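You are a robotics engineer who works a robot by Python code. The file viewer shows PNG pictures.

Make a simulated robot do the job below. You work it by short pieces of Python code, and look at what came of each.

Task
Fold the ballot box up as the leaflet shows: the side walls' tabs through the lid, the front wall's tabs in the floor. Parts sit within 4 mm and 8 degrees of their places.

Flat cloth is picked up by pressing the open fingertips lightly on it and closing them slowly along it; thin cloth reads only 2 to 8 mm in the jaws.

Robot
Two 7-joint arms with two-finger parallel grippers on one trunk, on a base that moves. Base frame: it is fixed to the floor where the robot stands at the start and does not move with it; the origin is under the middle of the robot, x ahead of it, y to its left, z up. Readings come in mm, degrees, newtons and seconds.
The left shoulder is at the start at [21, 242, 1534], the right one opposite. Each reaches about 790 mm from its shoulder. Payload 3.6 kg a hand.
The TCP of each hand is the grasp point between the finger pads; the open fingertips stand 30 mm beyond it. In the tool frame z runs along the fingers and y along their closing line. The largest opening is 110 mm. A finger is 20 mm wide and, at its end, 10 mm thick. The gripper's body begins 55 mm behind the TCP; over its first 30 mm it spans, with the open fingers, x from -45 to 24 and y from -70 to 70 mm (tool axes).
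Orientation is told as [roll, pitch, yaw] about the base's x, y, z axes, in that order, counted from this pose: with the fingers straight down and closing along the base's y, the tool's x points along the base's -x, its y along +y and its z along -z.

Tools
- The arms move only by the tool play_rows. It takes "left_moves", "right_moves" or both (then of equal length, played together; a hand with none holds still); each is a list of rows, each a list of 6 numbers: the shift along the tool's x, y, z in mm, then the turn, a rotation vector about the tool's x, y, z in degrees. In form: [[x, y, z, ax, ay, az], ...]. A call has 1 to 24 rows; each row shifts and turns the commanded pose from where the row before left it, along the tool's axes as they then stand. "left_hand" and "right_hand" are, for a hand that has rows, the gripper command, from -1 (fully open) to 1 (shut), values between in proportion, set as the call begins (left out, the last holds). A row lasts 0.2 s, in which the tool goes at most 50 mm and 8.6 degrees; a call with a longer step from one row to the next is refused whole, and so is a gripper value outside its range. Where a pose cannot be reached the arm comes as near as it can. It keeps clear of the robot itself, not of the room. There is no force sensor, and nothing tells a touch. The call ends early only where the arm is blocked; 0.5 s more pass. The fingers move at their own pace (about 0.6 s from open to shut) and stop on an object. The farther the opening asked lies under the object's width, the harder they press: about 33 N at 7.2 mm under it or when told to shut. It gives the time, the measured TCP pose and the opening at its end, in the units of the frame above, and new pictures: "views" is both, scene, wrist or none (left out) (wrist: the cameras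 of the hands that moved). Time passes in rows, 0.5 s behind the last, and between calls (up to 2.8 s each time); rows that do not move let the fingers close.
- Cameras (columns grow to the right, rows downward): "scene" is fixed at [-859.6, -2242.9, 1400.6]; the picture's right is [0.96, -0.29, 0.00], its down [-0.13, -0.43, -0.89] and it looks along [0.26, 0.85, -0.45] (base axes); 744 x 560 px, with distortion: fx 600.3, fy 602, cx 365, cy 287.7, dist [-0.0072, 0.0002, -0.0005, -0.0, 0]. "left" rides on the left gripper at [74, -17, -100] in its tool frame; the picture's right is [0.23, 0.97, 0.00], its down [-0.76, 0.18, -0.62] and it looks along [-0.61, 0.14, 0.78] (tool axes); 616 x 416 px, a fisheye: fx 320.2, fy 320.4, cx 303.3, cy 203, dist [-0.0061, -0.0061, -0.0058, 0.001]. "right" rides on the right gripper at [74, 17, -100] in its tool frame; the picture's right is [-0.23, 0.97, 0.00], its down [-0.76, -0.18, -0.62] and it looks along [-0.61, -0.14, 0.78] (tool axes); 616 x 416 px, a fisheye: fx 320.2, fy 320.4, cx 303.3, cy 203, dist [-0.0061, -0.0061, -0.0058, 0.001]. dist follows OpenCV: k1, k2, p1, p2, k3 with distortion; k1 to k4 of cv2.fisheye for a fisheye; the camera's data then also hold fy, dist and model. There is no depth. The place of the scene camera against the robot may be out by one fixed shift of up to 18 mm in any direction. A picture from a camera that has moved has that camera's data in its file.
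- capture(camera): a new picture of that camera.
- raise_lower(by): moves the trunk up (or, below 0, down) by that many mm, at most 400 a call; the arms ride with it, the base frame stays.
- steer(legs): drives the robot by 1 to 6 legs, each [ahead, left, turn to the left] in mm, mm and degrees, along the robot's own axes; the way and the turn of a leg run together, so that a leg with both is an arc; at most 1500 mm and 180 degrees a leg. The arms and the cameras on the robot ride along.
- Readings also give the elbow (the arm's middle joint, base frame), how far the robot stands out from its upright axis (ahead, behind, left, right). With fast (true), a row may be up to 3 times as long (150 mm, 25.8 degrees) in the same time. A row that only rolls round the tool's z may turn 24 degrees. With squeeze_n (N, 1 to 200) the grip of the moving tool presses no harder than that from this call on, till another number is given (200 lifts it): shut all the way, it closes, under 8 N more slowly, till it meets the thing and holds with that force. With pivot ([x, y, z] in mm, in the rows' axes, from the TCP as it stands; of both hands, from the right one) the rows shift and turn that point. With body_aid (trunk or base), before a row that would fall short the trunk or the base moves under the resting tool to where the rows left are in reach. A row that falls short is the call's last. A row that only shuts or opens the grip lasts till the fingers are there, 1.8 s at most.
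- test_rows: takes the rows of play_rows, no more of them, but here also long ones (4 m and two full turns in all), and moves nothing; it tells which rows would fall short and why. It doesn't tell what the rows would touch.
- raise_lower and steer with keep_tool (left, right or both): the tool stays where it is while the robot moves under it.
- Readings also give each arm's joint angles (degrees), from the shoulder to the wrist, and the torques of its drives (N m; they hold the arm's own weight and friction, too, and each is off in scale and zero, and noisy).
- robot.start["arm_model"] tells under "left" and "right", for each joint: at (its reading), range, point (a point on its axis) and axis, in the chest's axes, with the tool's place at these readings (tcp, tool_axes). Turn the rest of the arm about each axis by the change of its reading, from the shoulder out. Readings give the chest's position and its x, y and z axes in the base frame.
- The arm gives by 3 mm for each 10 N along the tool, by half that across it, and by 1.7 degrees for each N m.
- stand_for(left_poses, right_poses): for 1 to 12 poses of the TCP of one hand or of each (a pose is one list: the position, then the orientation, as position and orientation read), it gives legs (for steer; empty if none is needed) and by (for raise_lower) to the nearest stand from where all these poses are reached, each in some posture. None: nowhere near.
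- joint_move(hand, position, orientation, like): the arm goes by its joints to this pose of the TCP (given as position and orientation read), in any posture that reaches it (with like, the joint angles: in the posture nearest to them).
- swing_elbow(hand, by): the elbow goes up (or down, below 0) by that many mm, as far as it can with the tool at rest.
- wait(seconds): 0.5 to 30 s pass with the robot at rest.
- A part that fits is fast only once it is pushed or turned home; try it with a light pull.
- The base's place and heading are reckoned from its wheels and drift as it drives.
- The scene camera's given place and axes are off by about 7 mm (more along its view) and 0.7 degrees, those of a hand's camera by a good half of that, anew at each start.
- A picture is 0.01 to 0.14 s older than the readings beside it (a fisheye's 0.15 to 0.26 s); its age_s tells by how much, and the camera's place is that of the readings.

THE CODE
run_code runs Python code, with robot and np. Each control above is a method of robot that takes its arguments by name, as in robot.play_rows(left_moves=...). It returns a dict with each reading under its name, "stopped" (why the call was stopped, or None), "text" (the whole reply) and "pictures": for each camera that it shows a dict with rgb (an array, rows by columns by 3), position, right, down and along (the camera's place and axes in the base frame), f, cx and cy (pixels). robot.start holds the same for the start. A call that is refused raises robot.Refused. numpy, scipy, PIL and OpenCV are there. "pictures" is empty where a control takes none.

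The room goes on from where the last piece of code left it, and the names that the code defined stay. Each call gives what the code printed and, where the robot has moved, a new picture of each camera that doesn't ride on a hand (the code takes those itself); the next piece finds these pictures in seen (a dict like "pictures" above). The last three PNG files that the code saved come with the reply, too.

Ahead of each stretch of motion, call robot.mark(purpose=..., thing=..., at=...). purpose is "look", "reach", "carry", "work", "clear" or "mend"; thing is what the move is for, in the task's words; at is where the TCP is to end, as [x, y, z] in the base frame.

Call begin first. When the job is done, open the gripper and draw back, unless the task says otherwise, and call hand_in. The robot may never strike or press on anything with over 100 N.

Request:
begin()

```text
The code runs in /workdir/runs/start0.
t: 0.0
left_position: [284.7, 16.7, 1036.7]
left_orientation: [0.0, 0.0, 0.0]
left_grip_width: 110.2
left_joint angles: [4.1, -3.2, -40.5, 90.8, 39.9, -118.1, 80.4]
left_joint torques: [5.83, -6.26, 0.59, 5.22, 0.01, 0.07, -0.1]
left_elbow: [65.5, 204.0, 1225.9]
right_position: [414.2, -400.9, 1122.3]
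right_orientation: [0.0, -0.1, -0.1]
right_grip_width: 109.8
right_joint angles: [39.5, 57.3, -58.7, 86.2, 91.9, -89.7, 51.1]
right_joint torques: [10.53, 7.65, 6.02, 1.78, 0.06, -0.05, 0.04]
right_elbow: [154.2, -493.2, 1399.5]
trunk travel left (down, up): [-647.0, 116.0]
robot x, y, heading: [-1.2, 1.3, -0.1]
stands out: [474.0, 270.0, 303.0, 563.0]
chest position: [1.9, -0.3, 1534.9]
chest axes: [[1.0, 0.0, -0.0034], [0.0, 1.0, 0.0002], [0.0034, -0.0002, 1.0]]
at 0 s; pictures: scene
```

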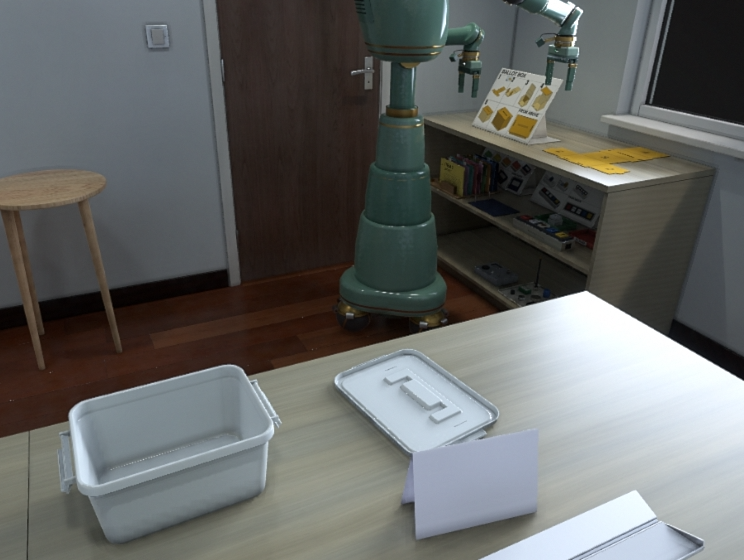

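```python
from PIL import Image
import cv2, json
print(robot.start.keys())
print(robot.start['text'])
print(json.dumps(robot.start['arm_model'],default=str))
P={}
for c in ['scene','left','right']:
    r=robot.capture(camera=c)
    p=r['pictures'][c]; P[c]=p
    print(c,{k:v for k,v in p.items() if k!='rgb'})
Image.fromarray(P['left']['rgb']).resize((1232,832),Image.LANCZOS).save('l.png')
Image.fromarray(P['right']['rgb']).resize((1232,832),Image.LANCZOS).save('r.png')
Image.fromarray(P['scene']['rgb'][40:220,440:720]).resize((1400,900),Image.LANCZOS).save('s.png')
```

```text
dict_keys(['stopped', 'text', 't', 'left_position', 'left_orientation', 'left_grip_width', 'left_joint angles', 'left_joint torques', 'left_elbow', 'right_position', 'right_orientation', 'right_grip_width', 'right_joint angles', 'right_joint torques', 'right_elbow', 'trunk travel left (down, up)', 'robot x, y, heading', 'stands out', 'chest position', 'chest axes', 'pictures', 'arm_model'])
t: 0.0
left_position: [284.7, 16.7, 1036.7]
left_orientation: [0.0, 0.0, 0.0]
left_grip_width: 110.2
left_joint angles: [4.1, -3.2, -40.5, 90.8, 39.9, -118.1, 80.4]
left_joint torques: [5.83, -6.26, 0.59, 5.22, 0.01, 0.07, -0.1]
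left_elbow: [65.5, 204.0, 1225.9]
right_position: [414.2, -400.9, 1122.3]
right_orientation: [0.0, -0.1, -0.1]
right_grip_width: 109.8
right_joint angles: [39.5, 57.3, -58.7, 86.2, 91.9, -89.7, 51.1]
right_joint torques: [10.53, 7.65, 6.02, 1.78, 0.06, -0.05, 0.04]
right_elbow: [154.2, -493.2, 1399.5]
trunk travel left (down, up): [-647.0, 116.0]
robot x, y, heading: [-1.2, 1.3, -0.1]
stands out: [474.0, 270.0, 303.0, 563.0]
chest position: [1.9, -0.3, 1534.9]
chest axes: [[1.0, 0.0, -0.0034], [0.0, 1.0, 0.0002], [0.0034, -0.0002, 1.0]]
{"left": {"at": [4.11, -3.21, -40.52, 90.8, 39.92, -118.05, 80.44], "range": [[-66.0, 170.0], [-23.0, 147.0], [-147.0, 147.0], [2.0, 144.0], [-164.0, 164.0], [-164.0, 164.0], [-172.0, 172.0]], "point": [[19.6, 174.0, 0.2], [19.6, 242.0, 0.2], [26.3, 236.8, -93.0], [64.0, 205.6, -307.8], [136.0, 144.0, -327.2], [283.7, 17.1, -306.6], [283.9, 17.1, -361.6]], "axis": [[0.0, -1.0, 0.0002], [0.9974, 0.0, 0.072], [-0.0719, 0.0561, 0.9958], [-0.651, -0.759, -0.0042], [-0.7546, 0.6478, -0.1049], [-0.8556, -0.1439, 0.4973], [-0.0034, -0.0001, 1.0]], "slides": [false, false, false, false, false, false, false], "tcp": [284.4, 17.1, -496.6], "tool_axes": [[-1.0, -0.0001, -0.0033], [-0.0001, 1.0, 0.0001], [0.0034, 0.0001, -1.0]]}, "right": {"at": [39.49, 57.35, -58.68, 86.18, 91.87, -89.69, 51.11], "range": [[-66.0, 170.0], [-23.0, 147.0], [-147.0, 147.0], [2.0, 144.0], [-164.0, 164.0], [-164.0, 164.0], [-172.0, 172.0]], "point": [[19.6, -173.4, 0.3], [19.6, -241.4, 0.3], [51.7, -320.2, -38.6], [151.7, -490.7, -136.1], [241.1, -478.9, -170.9], [413.3, -399.8, -220.2], [413.5, -399.9, -275.2]], "axis": [[0.0, -1.0, 0.0002], [-0.7715, -0.0001, -0.6362], [0.3433, -0.842, -0.4161], [0.3807, -0.2803, 0.8812], [0.8796, 0.4038, -0.2516], [0.6761, -0.5438, -0.4972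], [0.0035, -0.0012, -1.0]], "slides": [false, false, false, false, false, false, false], "tcp": [414.0, -400.0, -410.2], "tool_axes": [[-1.0, -0.0006, -0.0035], [-0.0006, 1.0, -0.0012], [0.0035, -0.0012, -1.0]]}}
scene {'position': array([ -859.6, -2242.9,  1400.6]), 'right': array([ 0.9566, -0.2915,  0.    ]), 'down': array([-0.1309, -0.4294, -0.8936]), 'along': array([ 0.2605,  0.8548, -0.4489]), 'f': 600.3, 'cx': 365.0, 'cy': 287.7, 'fy': 602.0, 'dist': array([-0.0072,  0.0002, -0.0005, -0.    ,  0.    ]), 'model': 'radial', 'age_s': 0.103}
left {'position': array([2.1130e+02, 4.0000e-01, 1.1371e+03]), 'right': array([-0.2274,  0.9738,  0.0019]), 'down': array([0.7624, 0.1768, 0.6225]), 'along': array([ 0.6059,  0.143 , -0.7826]), 'f': 320.2, 'cx': 303.3, 'cy': 203.0, 'fy': 320.4, 'dist': array([-0.0061, -0.0061, -0.0058,  0.001 ]), 'model': 'fisheye', 'age_s': 0.198}
right {'position': array([ 339.6, -382.9, 1221.6]), 'right': array([ 2.271e-01,  9.739e-01, -8.000e-04]), 'down': array([ 0.7624, -0.1773,  0.6223]), 'along': array([ 0.6059, -0.1419, -0.7828]), 'f': 320.2, 'cx': 303.3, 'cy': 203.0, 'fy': 320.4, 'dist': array([-0.0061, -0.0061, -0.0058,  0.001 ]), 'model': 'fisheye', 'age_s': 0.186}
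at 0 s; pictures: l.png, r.png, s.png
```

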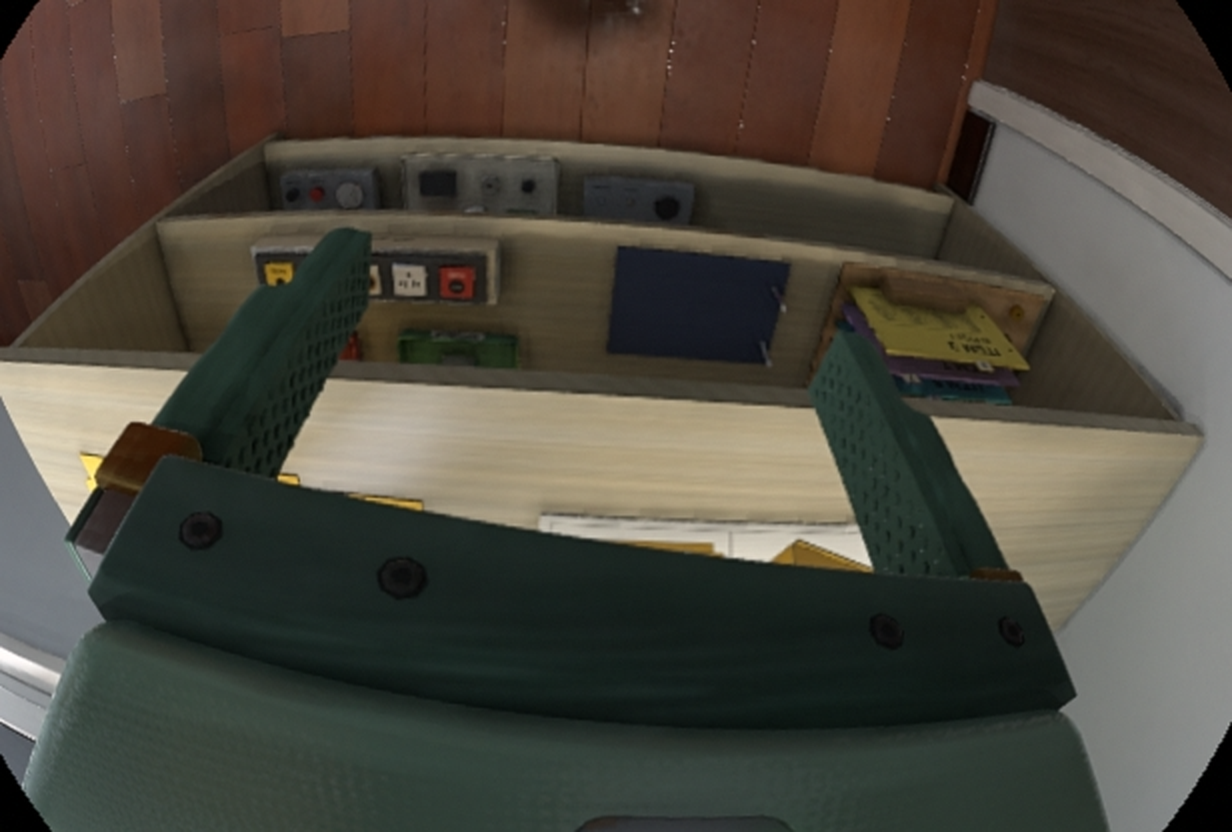

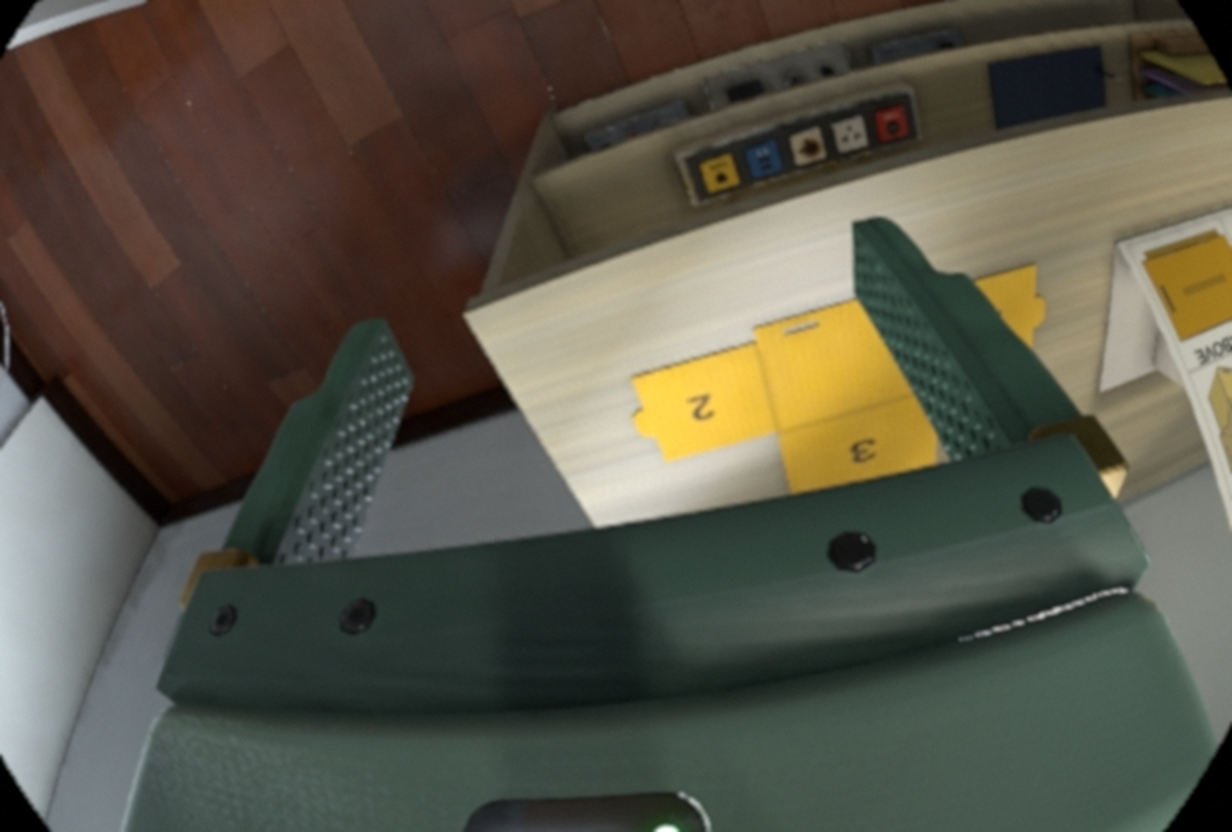

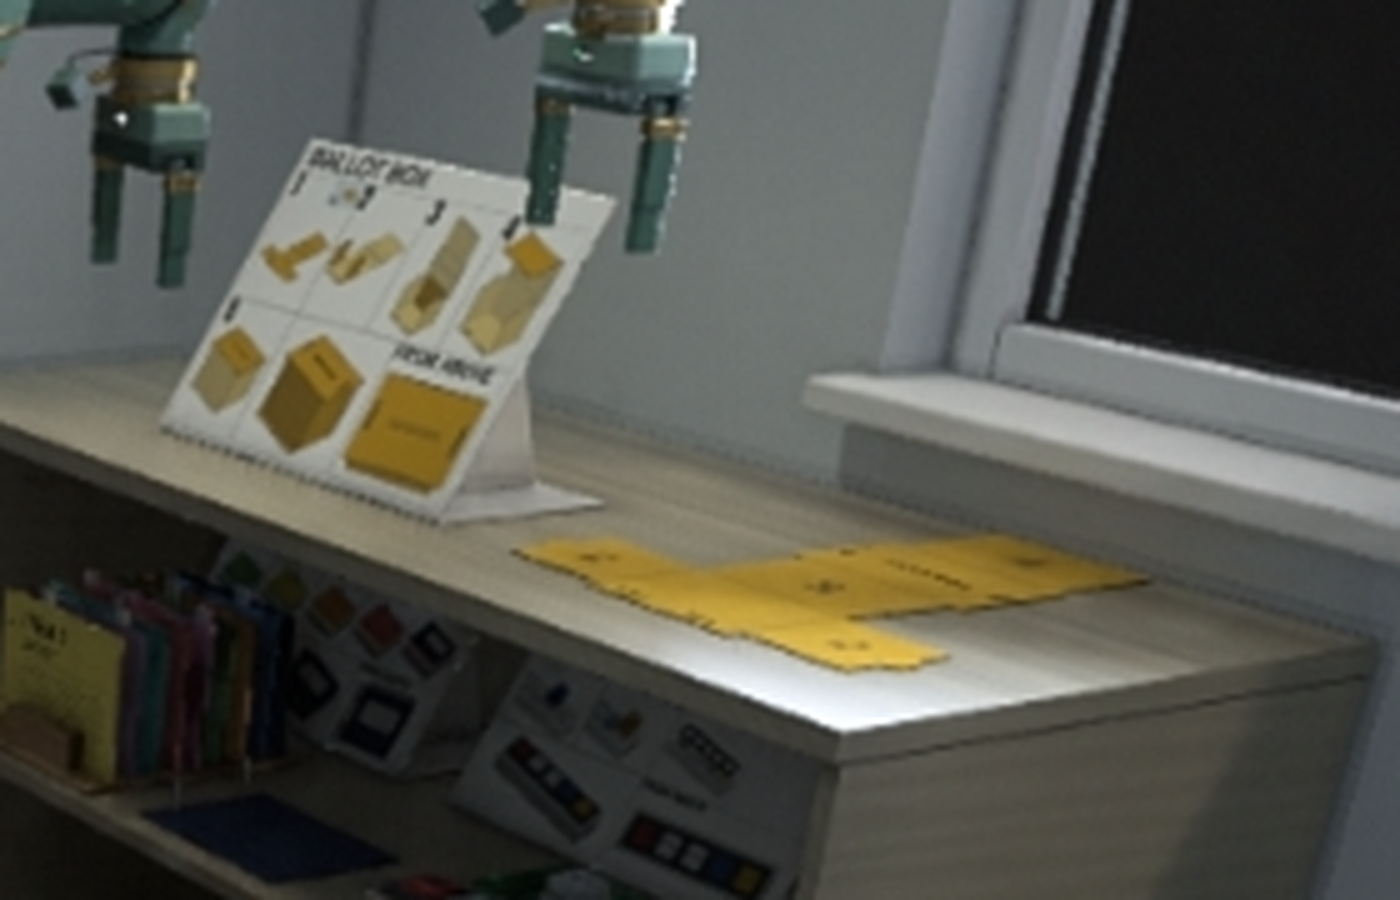

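```python
from scipy.spatial.transform import Rotation as Rot
import pickle
def ray(p,u,v):
    K=np.array([[p['f'],0,p['cx']],[0,p['fy'],p['cy']],[0,0,1.]])
    if p['model']=='fisheye':
        x=(u-p['cx'])/p['f']; y=(v-p['cy'])/p['fy']; td=np.hypot(x,y); t=td; k=p['dist']
        for i in range(20):
            t=td/(1+k[0]*t**2+k[1]*t**4+k[2]*t**6+k[3]*t**8)
        d=np.array([np.sin(t)*x/max(td,1e-9),np.sin(t)*y/max(td,1e-9),np.cos(t)])
    else:
        q=cv2.undistortPoints(np.array([[[u,v]]],float),K,np.array(p['dist']))[0,0]
        d=np.array([q[0],q[1],1.])
    d=d[0]*np.array(p['right'])+d[1]*np.array(p['down'])+d[2]*np.array(p['along'])
    return np.array(p['position'],float),d/np.linalg.norm(d)
def proj(p,X):
    X=np.asarray(X,float); sh=X.shape[:-1]; X=X.reshape(-1,3)-np.array(p['position'])
    x=X@p['right']; y=X@p['down']; z=X@p['along']; k=p['dist']
    if p['model']=='fisheye':
        r=np.hypot(x,y); t=np.arctan2(r,z); td=t*(1+k[0]*t**2+k[1]*t**4+k[2]*t**6+k[3]*t**8)
        u=p['cx']+p['f']*td*x/np.maximum(r,1e-9); v=p['cy']+p['fy']*td*y/np.maximum(r,1e-9)
        u[t>1.45]=-1e4
    else:
        a=x/z;b=y/z;r2=a*a+b*b;s=1+k[0]*r2+k[1]*r2**2+k[4]*r2**3
        u=p['cx']+p['f']*(a*s+2*k[2]*a*b+k[3]*(r2+2*a*a)); v=p['cy']+p['fy']*(b*s+k[2]*(r2+2*b*b)+2*k[3]*a*b)
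    return np.stack([u,v],-1).reshape(sh+(2,))
def onz(p,u,v,z):
    o,d=ray(p,u,v); return o+d*(z-o[2])/d[2]
def tri(obs):
    A=np.zeros((3,3));b=np.zeros(3);rs=[]
    for p,u,v in obs:
        o,d=ray(p,u,v);M=np.eye(3)-np.outer(d,d);A+=M;b+=M@o;rs.append((o,M))
    X=np.linalg.solve(A,b);return X,[round(float(np.linalg.norm(M@(X-o))),1) for o,M in rs]
def top(p,z,x0,x1,y0,y1,s=2,grid=50):
    # picture up = +x, picture left = +y
    xs=np.arange(x1,x0,-1/s); ys=np.arange(y1,y0,-1/s)
    G=np.stack(list(np.meshgrid(xs,ys,indexing='ij'))+[np.full((len(xs),len(ys)),z)],-1)
    uv=proj(p,G).astype(np.float32)
    im=cv2.remap(p['rgb'],uv[...,0],uv[...,1],cv2.INTER_CUBIC)
    im=np.ascontiguousarray(im)
    if grid:
        for x in range(int(np.ceil(x0/grid))*grid,int(x1),grid):
            r=int((x1-x)*s); cv2.line(im,(0,r),(12,r),(255,0,0),1); cv2.putText(im,str(x),(14,r+4),0,0.4,(255,0,0),1)
            for y in range(int(np.ceil(y0/grid))*grid,int(y1),grid):
                cv2.drawMarker(im,(int((y1-y)*s),r),(0,0,255),cv2.MARKER_CROSS,5,1)
        for y in range(int(np.ceil(y0/grid))*grid,int(y1),grid):
            c=int((y1-y)*s); cv2.line(im,(c,0),(c,12),(255,0,0),1); cv2.putText(im,str(y),(c-14,24),0,0.4,(255,0,0),1)
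    return im
def sv(im,n): Image.fromarray(im).save(n)
np.set_printoptions(precision=1,suppress=True)
S=P['scene'];L=P['left'];R=P['right']
def s2(u,v): return (440+(u+.5)/5-.5,40+(v+.5)/5-.5)
def h2(u,v): return ((u+.5)/2-.5,(v+.5)/2-.5)
print('shelf corner',tri([(S,*s2(840,737)),(R,*h2(467,315))]))
print('w2 near',tri([(S,*s2(845,671)),(R,*h2(634,377))]))
print('w2 far',tri([(S,*s2(948,657)),(R,*h2(668,461))]))
print('w1 near',tri([(S,*s2(513,550)),(R,*h2(1036,266)),(L,*h2(423,503))]))
print('leaflet',tri([(S,*s2(440,522)),(R,*h2(1119,242)),(L,*h2(540,516))]))
```

```text
shelf corner (array([ 555.3, -546.8,  776.7]), [10.1, 10.1])
w2 near (array([ 643.8, -429.2,  783.6]), [8.0, 8.0])
w2 far (array([ 743.8, -417.7,  784.1]), [8.6, 8.6])
w1 near (array([599.9, -59.1, 790.4]), [14.7, 9.3, 7.9])
leaflet (array([585.8,  37. , 793.7]), [14.0, 6.8, 9.0])
at 0 s; pictures: none, as the robot has not moved
```

```python
print('w1 near',tri([(R,*h2(1036,266)),(L,*h2(423,503))]))
print('leaflet',tri([(R,*h2(1119,242)),(L,*h2(540,516))]))
print('shelf c',tri([(R,*h2(467,315)),(S,*s2(840,737))]))
sv(top(R,790,450,1150,-650,350,1.3),'a.png')
sv(top(S,790,450,1150,-650,350,1.3),'b.png')
```

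```text
w1 near (array([611. , -61.3, 787.8]), [2.8, 2.8])
leaflet (array([593.4,  34.6, 794.9]), [3.1, 3.1])
shelf c (array([ 555.3, -546.8,  776.7]), [10.1, 10.1])
at 0 s; pictures: a.png, b.png
```

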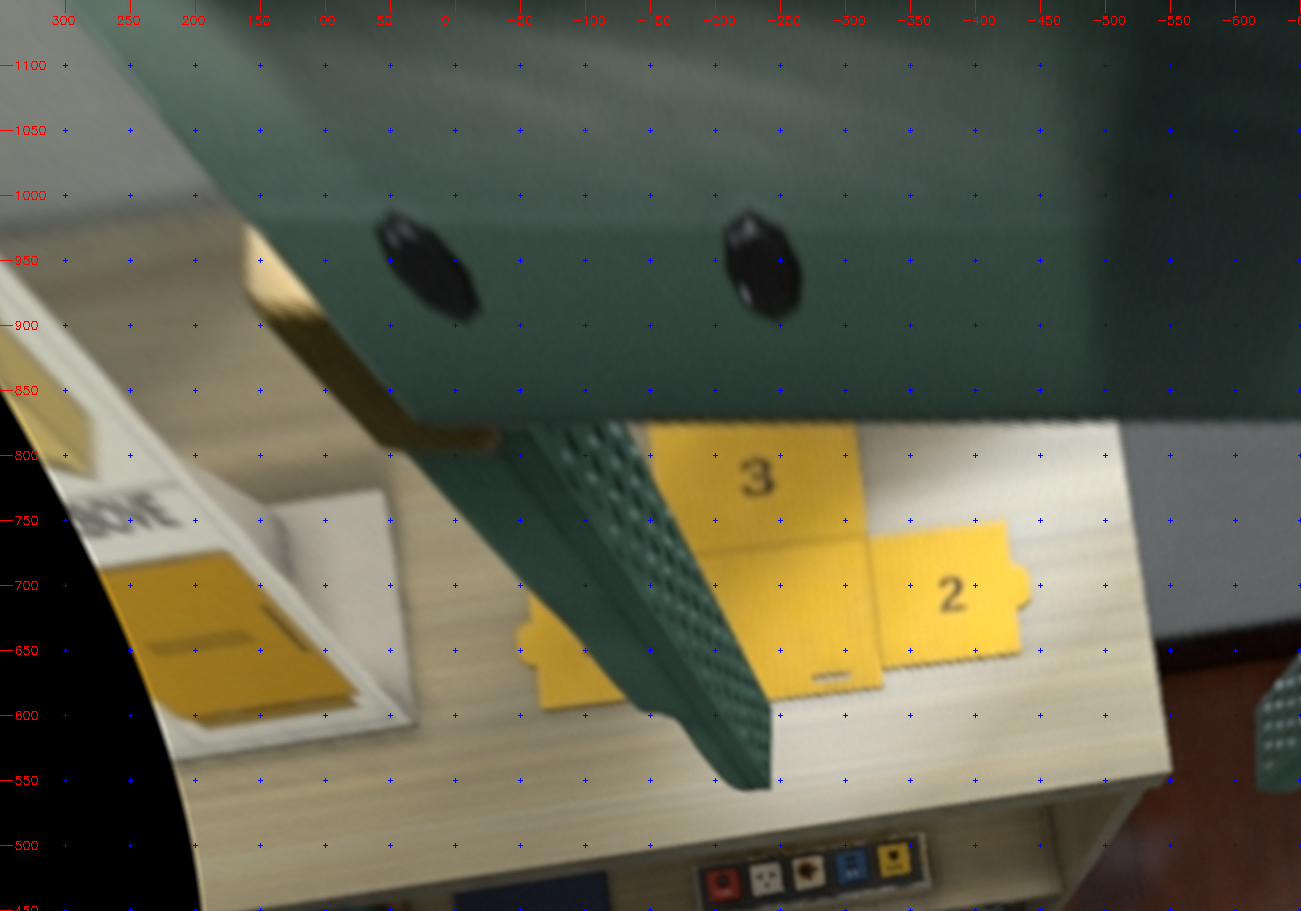

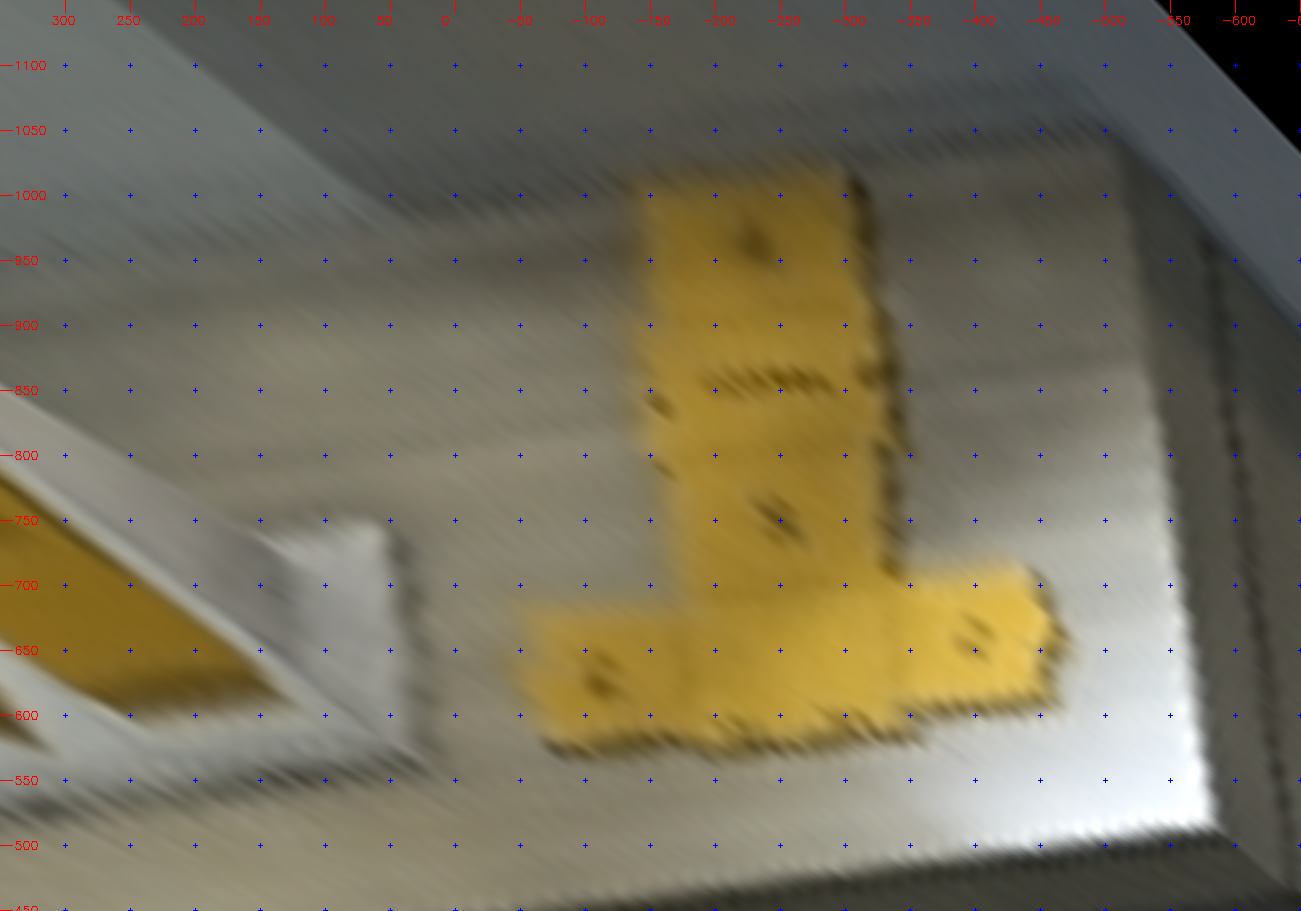

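```python
R0=np.diag([-1.,1,-1])
def rpy2R(o): return Rot.from_euler('xyz',o,degrees=True).as_matrix()@R0
def R2rpy(Rm): return Rot.from_matrix(Rm@R0).as_euler('xyz',degrees=True)
ST=dict(robot.start)
def upd(r):
    for k,v in r.items():
        if k not in('pictures','text'): ST[k]=v
    return r
def pose(h): return np.array(ST[h+'_position'],float),rpy2R(ST[h+'_orientation'])
def cam_at(h,p,Rm):
    c=dict(P[h]); p0,R0_=np.array(robot.start[h+'_position']),rpy2R(robot.start[h+'_orientation'])
    c['position']=p+Rm@(R0_.T@(P[h]['position']-p0))
    for k in('right','down','along'): c[k]=Rm@(R0_.T@P[h][k])
    return c
# leaflet corners from the scene camera (shifted to fit the hand cameras)
br=onz(S,*s2(440,522),790); bl=onz(S,*s2(158,430),790); print(br,bl,np.linalg.norm(br-bl))
e=(bl-br)/np.linalg.norm(bl-br)
def onplane(p,u,v,X0,n):
    o,d=ray(p,u,v); return o+d*((X0-o)@n)/(d@n)
tr=onplane(S,*s2(617,197),br,e); tl=onplane(S,*s2(313,138),bl,e); print(tr,tl)
sh=np.array([593,35,790])-br
LC=np.array([br,bl,tl,tr])+sh; print(LC)
for p,o in [([400,190,1080],[0,-35,7]),([430,190,1060],[0,-35,0]),([440,170,1060],[0,-35,0]),([420,170,1040],[0,-40,0])]:
    c=cam_at('left',np.array(p,float),rpy2R(o)); print(p,o,c['position'],proj(c,LC).round().tolist())
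BC=np.array([[605,-50,790],[648,-445,790],[1050,-310,790],[1030,-120,790]],float)
for p,o in [([600,-270,1150],[0,-15,7]),([620,-270,1120],[0,-15,15]),([650,-270,1100],[0,-10,15])]:
    c=cam_at('right',np.array(p,float),rpy2R(o)); print(p,o,c['position'],proj(c,BC).round().tolist())
```

```text
[569.1  34.4 790. ] [504.3 451.7 790. ] 422.35789003842626
[ 716.5   57.3 1048.8] [ 656.4  475.4 1051.7]
[[ 593.    35.   790. ]
 [ 528.1  452.3  790. ]
 [ 680.3  476.  1051.7]
 [ 740.4   57.9 1048.8]]
[400, 190, 1080] [0, -35, 7] [ 285.2  159.5 1120.1] [[178.0, 7.0], [470.0, 72.0], [424.0, 266.0], [144.0, 219.0]]
[430, 190, 1060] [0, -35, 0] [ 312.3  173.7 1100.1] [[187.0, 12.0], [507.0, 63.0], [466.0, 278.0], [165.0, 237.0]]
[440, 170, 1060] [0, -35, 0] [ 322.3  153.7 1100.1] [[201.0, 7.0], [521.0, 64.0], [481.0, 278.0], [178.0, 238.0]]
[420, 170, 1040] [0, -40, 0] [ 299.2  153.7 1069.7] [[200.0, 9.0], [524.0, 70.0], [472.0, 277.0], [182.0, 235.0]]
[600, -270, 1150] [0, -15, 7] [ 500.9 -264.2 1226.8] [[445.0, -19.0], [171.0, 35.0], [296.0, 195.0], [382.0, 180.0]]
[620, -270, 1120] [0, -15, 15] [ 521.  -278.  1196.8] [[454.0, -6.0], [154.0, 16.0], [266.0, 201.0], [358.0, 193.0]]
[650, -270, 1100] [0, -10, 15] [ 557.9 -276.2 1185. ] [[466.0, -2.0], [154.0, 17.0], [269.0, 221.0], [366.0, 214.0]]
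at 0 s; pictures: none, as the robot has not moved
```

```python
from scipy.spatial.transform import Slerp
CMD={h:pose(h) for h in('left','right')}
def sync(*hs):
    for h in hs or ('left','right'): CMD[h]=pose(h)
def rows_from(start,poses):
    p,Rm=start; out=[]
    for q,Q in poses:
        out.append(list(map(float,Rm.T@(np.asarray(q,float)-p)))+list(map(float,Rot.from_matrix(Rm.T@Q).as_rotvec(degrees=True))))
        p,Rm=np.asarray(q,float),Q
    return out
def nsteps(a,b,v=40,w=7.5):
    return max(1,int(np.ceil(max(np.linalg.norm(np.asarray(b[0])-a[0])/v,np.degrees(Rot.from_matrix(a[1].T@b[1]).magnitude())/w)-1e-6)))
def lerp(a,b,n):
    rv=Rot.from_matrix(a[1].T@b[1]).as_rotvec()
    return [(a[0]+(np.asarray(b[0],float)-a[0])*t,a[1]@Rot.from_rotvec(rv*t).as_matrix()) for t in np.arange(1,n+1)/n]
def T(p,o): return (np.array(p,float),rpy2R(o) if np.ndim(o)==1 else o)
def path(a,*wps,v=40,w=7.5):
    out=[]
    for b in wps:
        out+=lerp(a,b,nsteps(a,b,v,w)); a=b
    return out
def show(r):
    print('t',r['t'],'stopped',r['stopped'])
    for h in('left','right'):
        print(' ',h,r[h+'_position'],r[h+'_orientation'],'w',r[h+'_grip_width'],'err',np.array(r[h+'_position'])-CMD[h][0],'J',r[h+'_joint angles'],'elb',r[h+'_elbow'])
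PICS=[]
def play(left=None,right=None,test=False,quiet=False,**kw):
    ps={'left':left,'right':right}; ps={h:list(v) for h,v in ps.items() if v}
    n=max(len(v) for v in ps.values())
    for h in ps: ps[h]+= [ps[h][-1]]*(n-len(ps[h]))
    if test:
        r=robot.test_rows(**{h+'_moves':rows_from(CMD[h],v) for h,v in ps.items()}); print(r['text']); return r
    assert n<=24,n
    r=upd(robot.play_rows(**{h+'_moves':rows_from(CMD[h],v) for h,v in ps.items()},**kw))
    for h in ps: CMD[h]=ps[h][-1]
    if not quiet: show(r)
    if r['stopped']: print(r['text']); sync(*ps.keys())
    return r
def cap(c):
    p=robot.capture(camera=c)['pictures'][c]; p['pose']=pose(c) if c!='scene' else None; p['id']=len(PICS); p['cam']=c; PICS.append(p); return p
def up(p,s=2,rot=True,box=None):
    im=p['rgb']
    if rot: im=im[::-1,::-1]
    if box: im=im[box[1]:box[3],box[0]:box[2]]
    return np.array(Image.fromarray(np.ascontiguousarray(im)).resize((int(im.shape[1]*s),int(im.shape[0]*s)),Image.LANCZOS))
tl_=T([420,200,1055],[0,-42,0]); tr_=T([600,-290,1130],[0,-22,18])
print(proj(cam_at('left',*tl_),LC).round().tolist(),proj(cam_at('right',*tr_),BC).round().tolist())
n=max(nsteps(CMD['left'],tl_),nsteps(CMD['right'],tr_))
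play(lerp(CMD['left'],tl_,n),lerp(CMD['right'],tr_,n),test=True);
```

```text
[[182.0, -9.0], [510.0, 47.0], [459.0, 259.0], [165.0, 212.0]] [[455.0, -13.0], [157.0, -5.0], [259.0, 172.0], [348.0, 166.0]]
every row is in reach
at 0 s; pictures: scene
```

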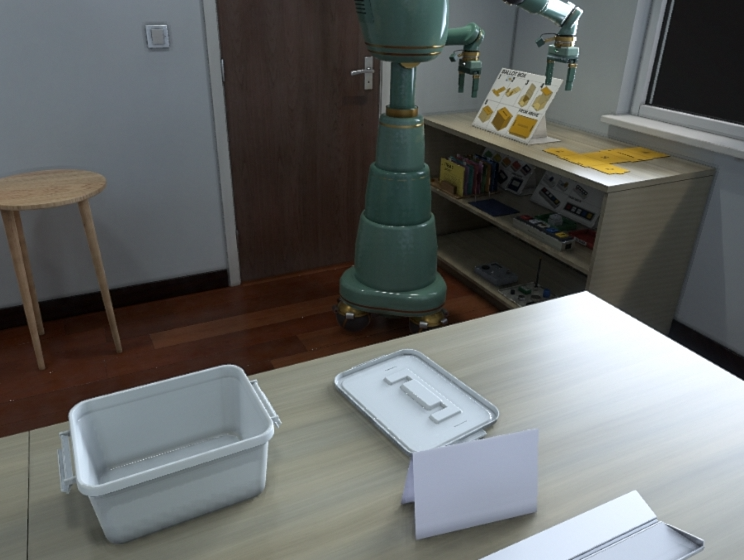

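```python
tl_=T([410,200,1055],[0,-38,0]); tr_=T([620,-290,1090],[0,-12,18])
print(proj(cam_at('left',*tl_),LC).round().tolist(),proj(cam_at('right',*tr_),BC).round().tolist())
n=max(nsteps(CMD['left'],tl_),nsteps(CMD['right'],tr_))
t=play(lerp(CMD['left'],tl_,n),lerp(CMD['right'],tr_,n),test=True)
if 'every row' not in t['text']:
    tr_=T([595,-290,1130],[0,-15,18])
    t=play(lerp(CMD['left'],tl_,n),lerp(CMD['right'],tr_,n),test=True)
if 'every row' in t['text']:
    robot.mark(purpose='look',thing='leaflet and ballot box',at=[410,200,1055])
    play(lerp(CMD['left'],tl_,n),lerp(CMD['right'],tr_,n))
    L1=cap('left');R1=cap('right')
    sv(up(L1,2.5),'l.png');sv(up(R1,2.5),'r.png')
```

```text
[[182.0, 12.0], [499.0, 62.0], [453.0, 272.0], [164.0, 229.0]] [[475.0, 24.0], [164.0, 26.0], [267.0, 225.0], [361.0, 220.0]]
right hand would fall short: row 6 (row 6: the arm is stretched; short by 29.0 mm and 3.0 degrees; the last pose is in reach with the trunk moved by -50.0 mm; with body_aid the robot looks for a place from which the rows are in reach)
every row is in reach
t 1.9 stopped None
  left [408.0, 199.3, 1054.1] [-0.2, -37.8, 0.2] w 110.2 err [-2.  -0.7 -0.9] J [5.2, 28.9, -40.7, 100.4, 15.7, -67.9, 68.6] elb [68.6, 375.6, 1257.3]
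  right [594.7, -288.9, 1128.0] [0.1, -14.8, 17.9] w 109.8 err [-0.3  1.1 -2. ] J [55.4, 24.8, -56.5, 45.6, 78.7, -76.5, 17.8] elb [270.0, -352.8, 1379.5]
at 2 s; pictures: scene, l.png, r.png
```

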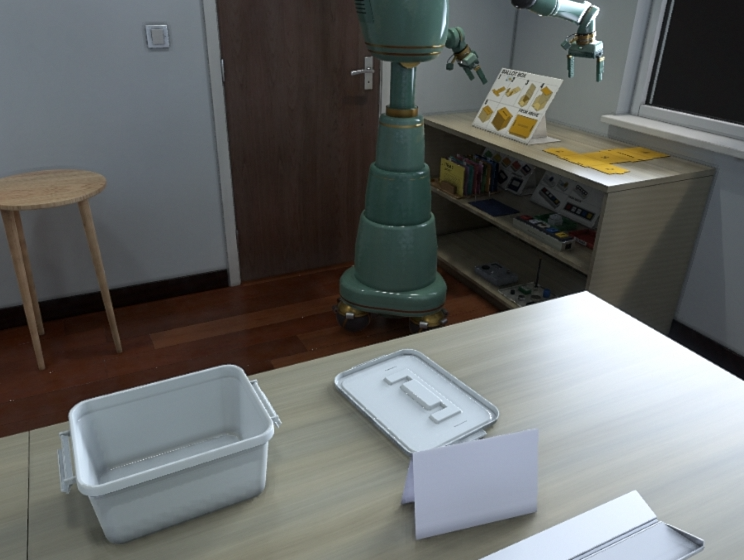

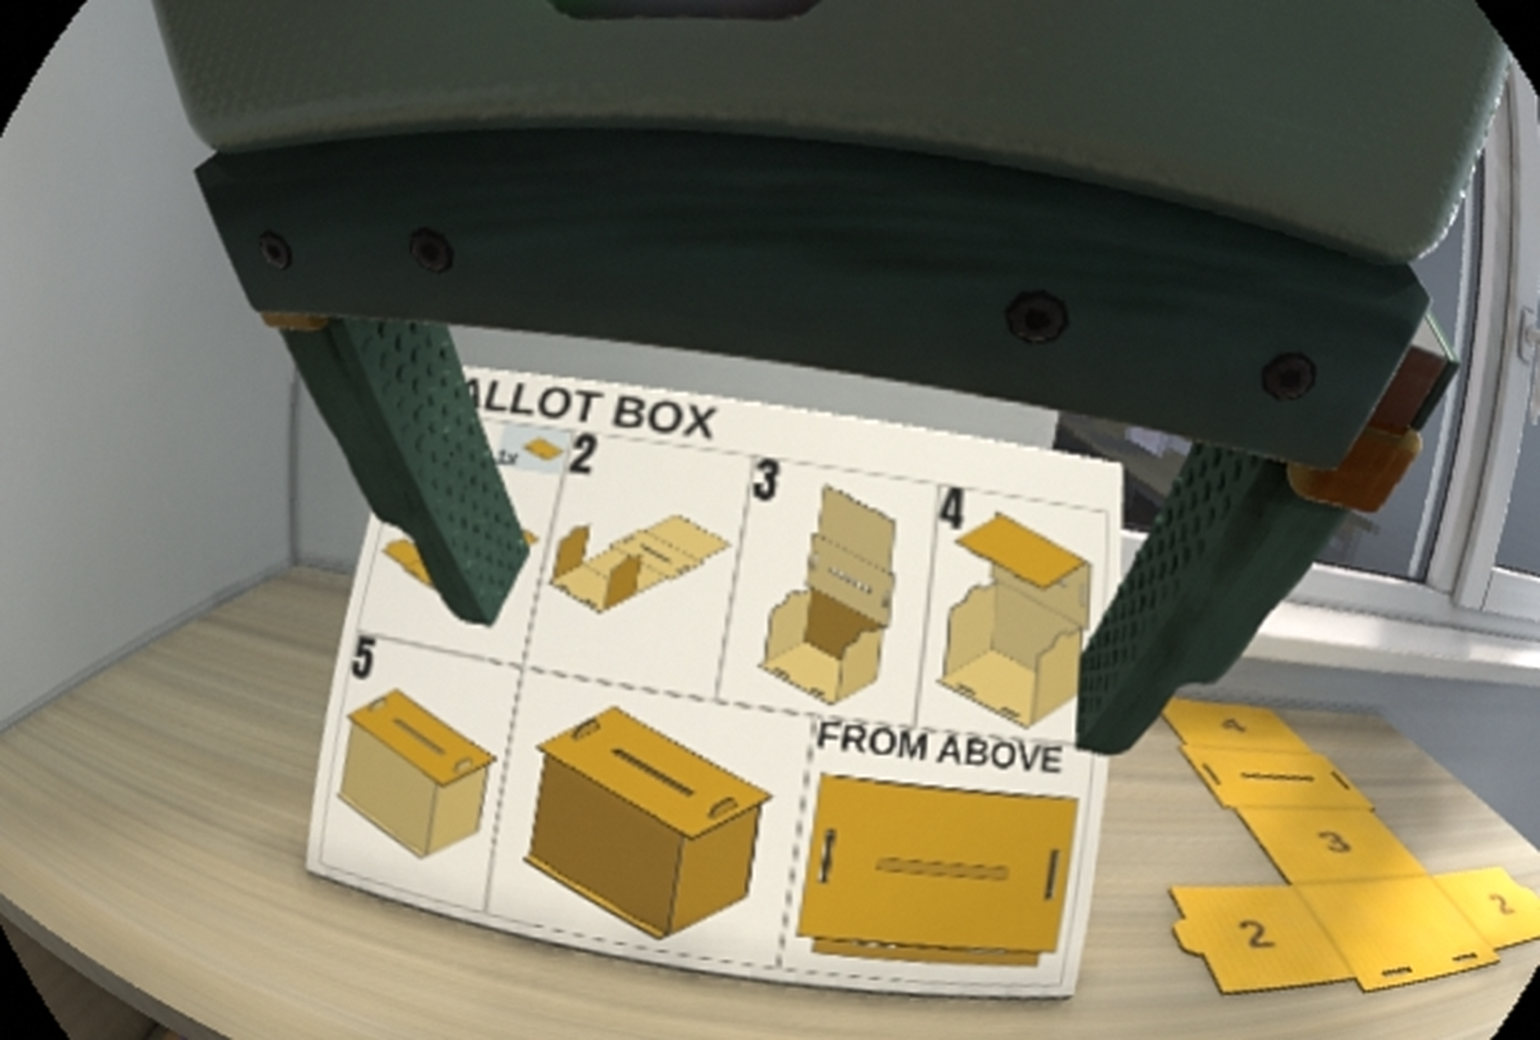

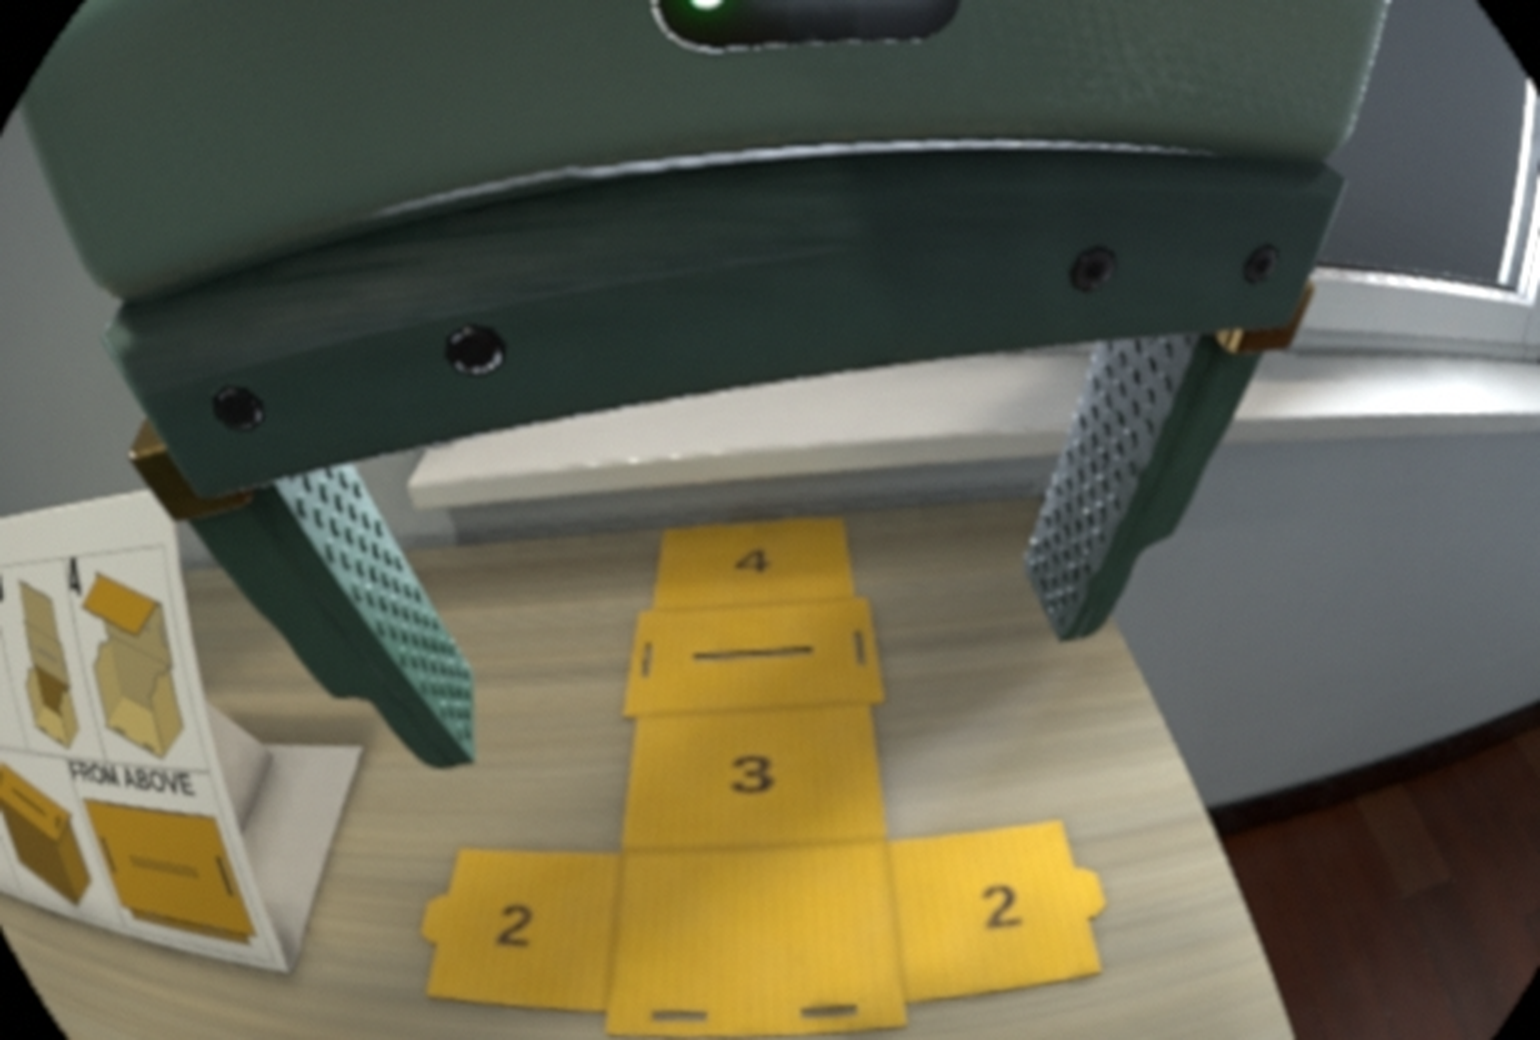

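```python
sv(up(L1,6,box=(440,260,616,416)),'a.png')
sv(up(R1,5,box=(160,190,460,416)),'b.png')
sv(up(L1,4.5,box=(115,150,460,405)),'c.png')
```

```text
at 2 s; pictures: a.png, b.png, c.png
```

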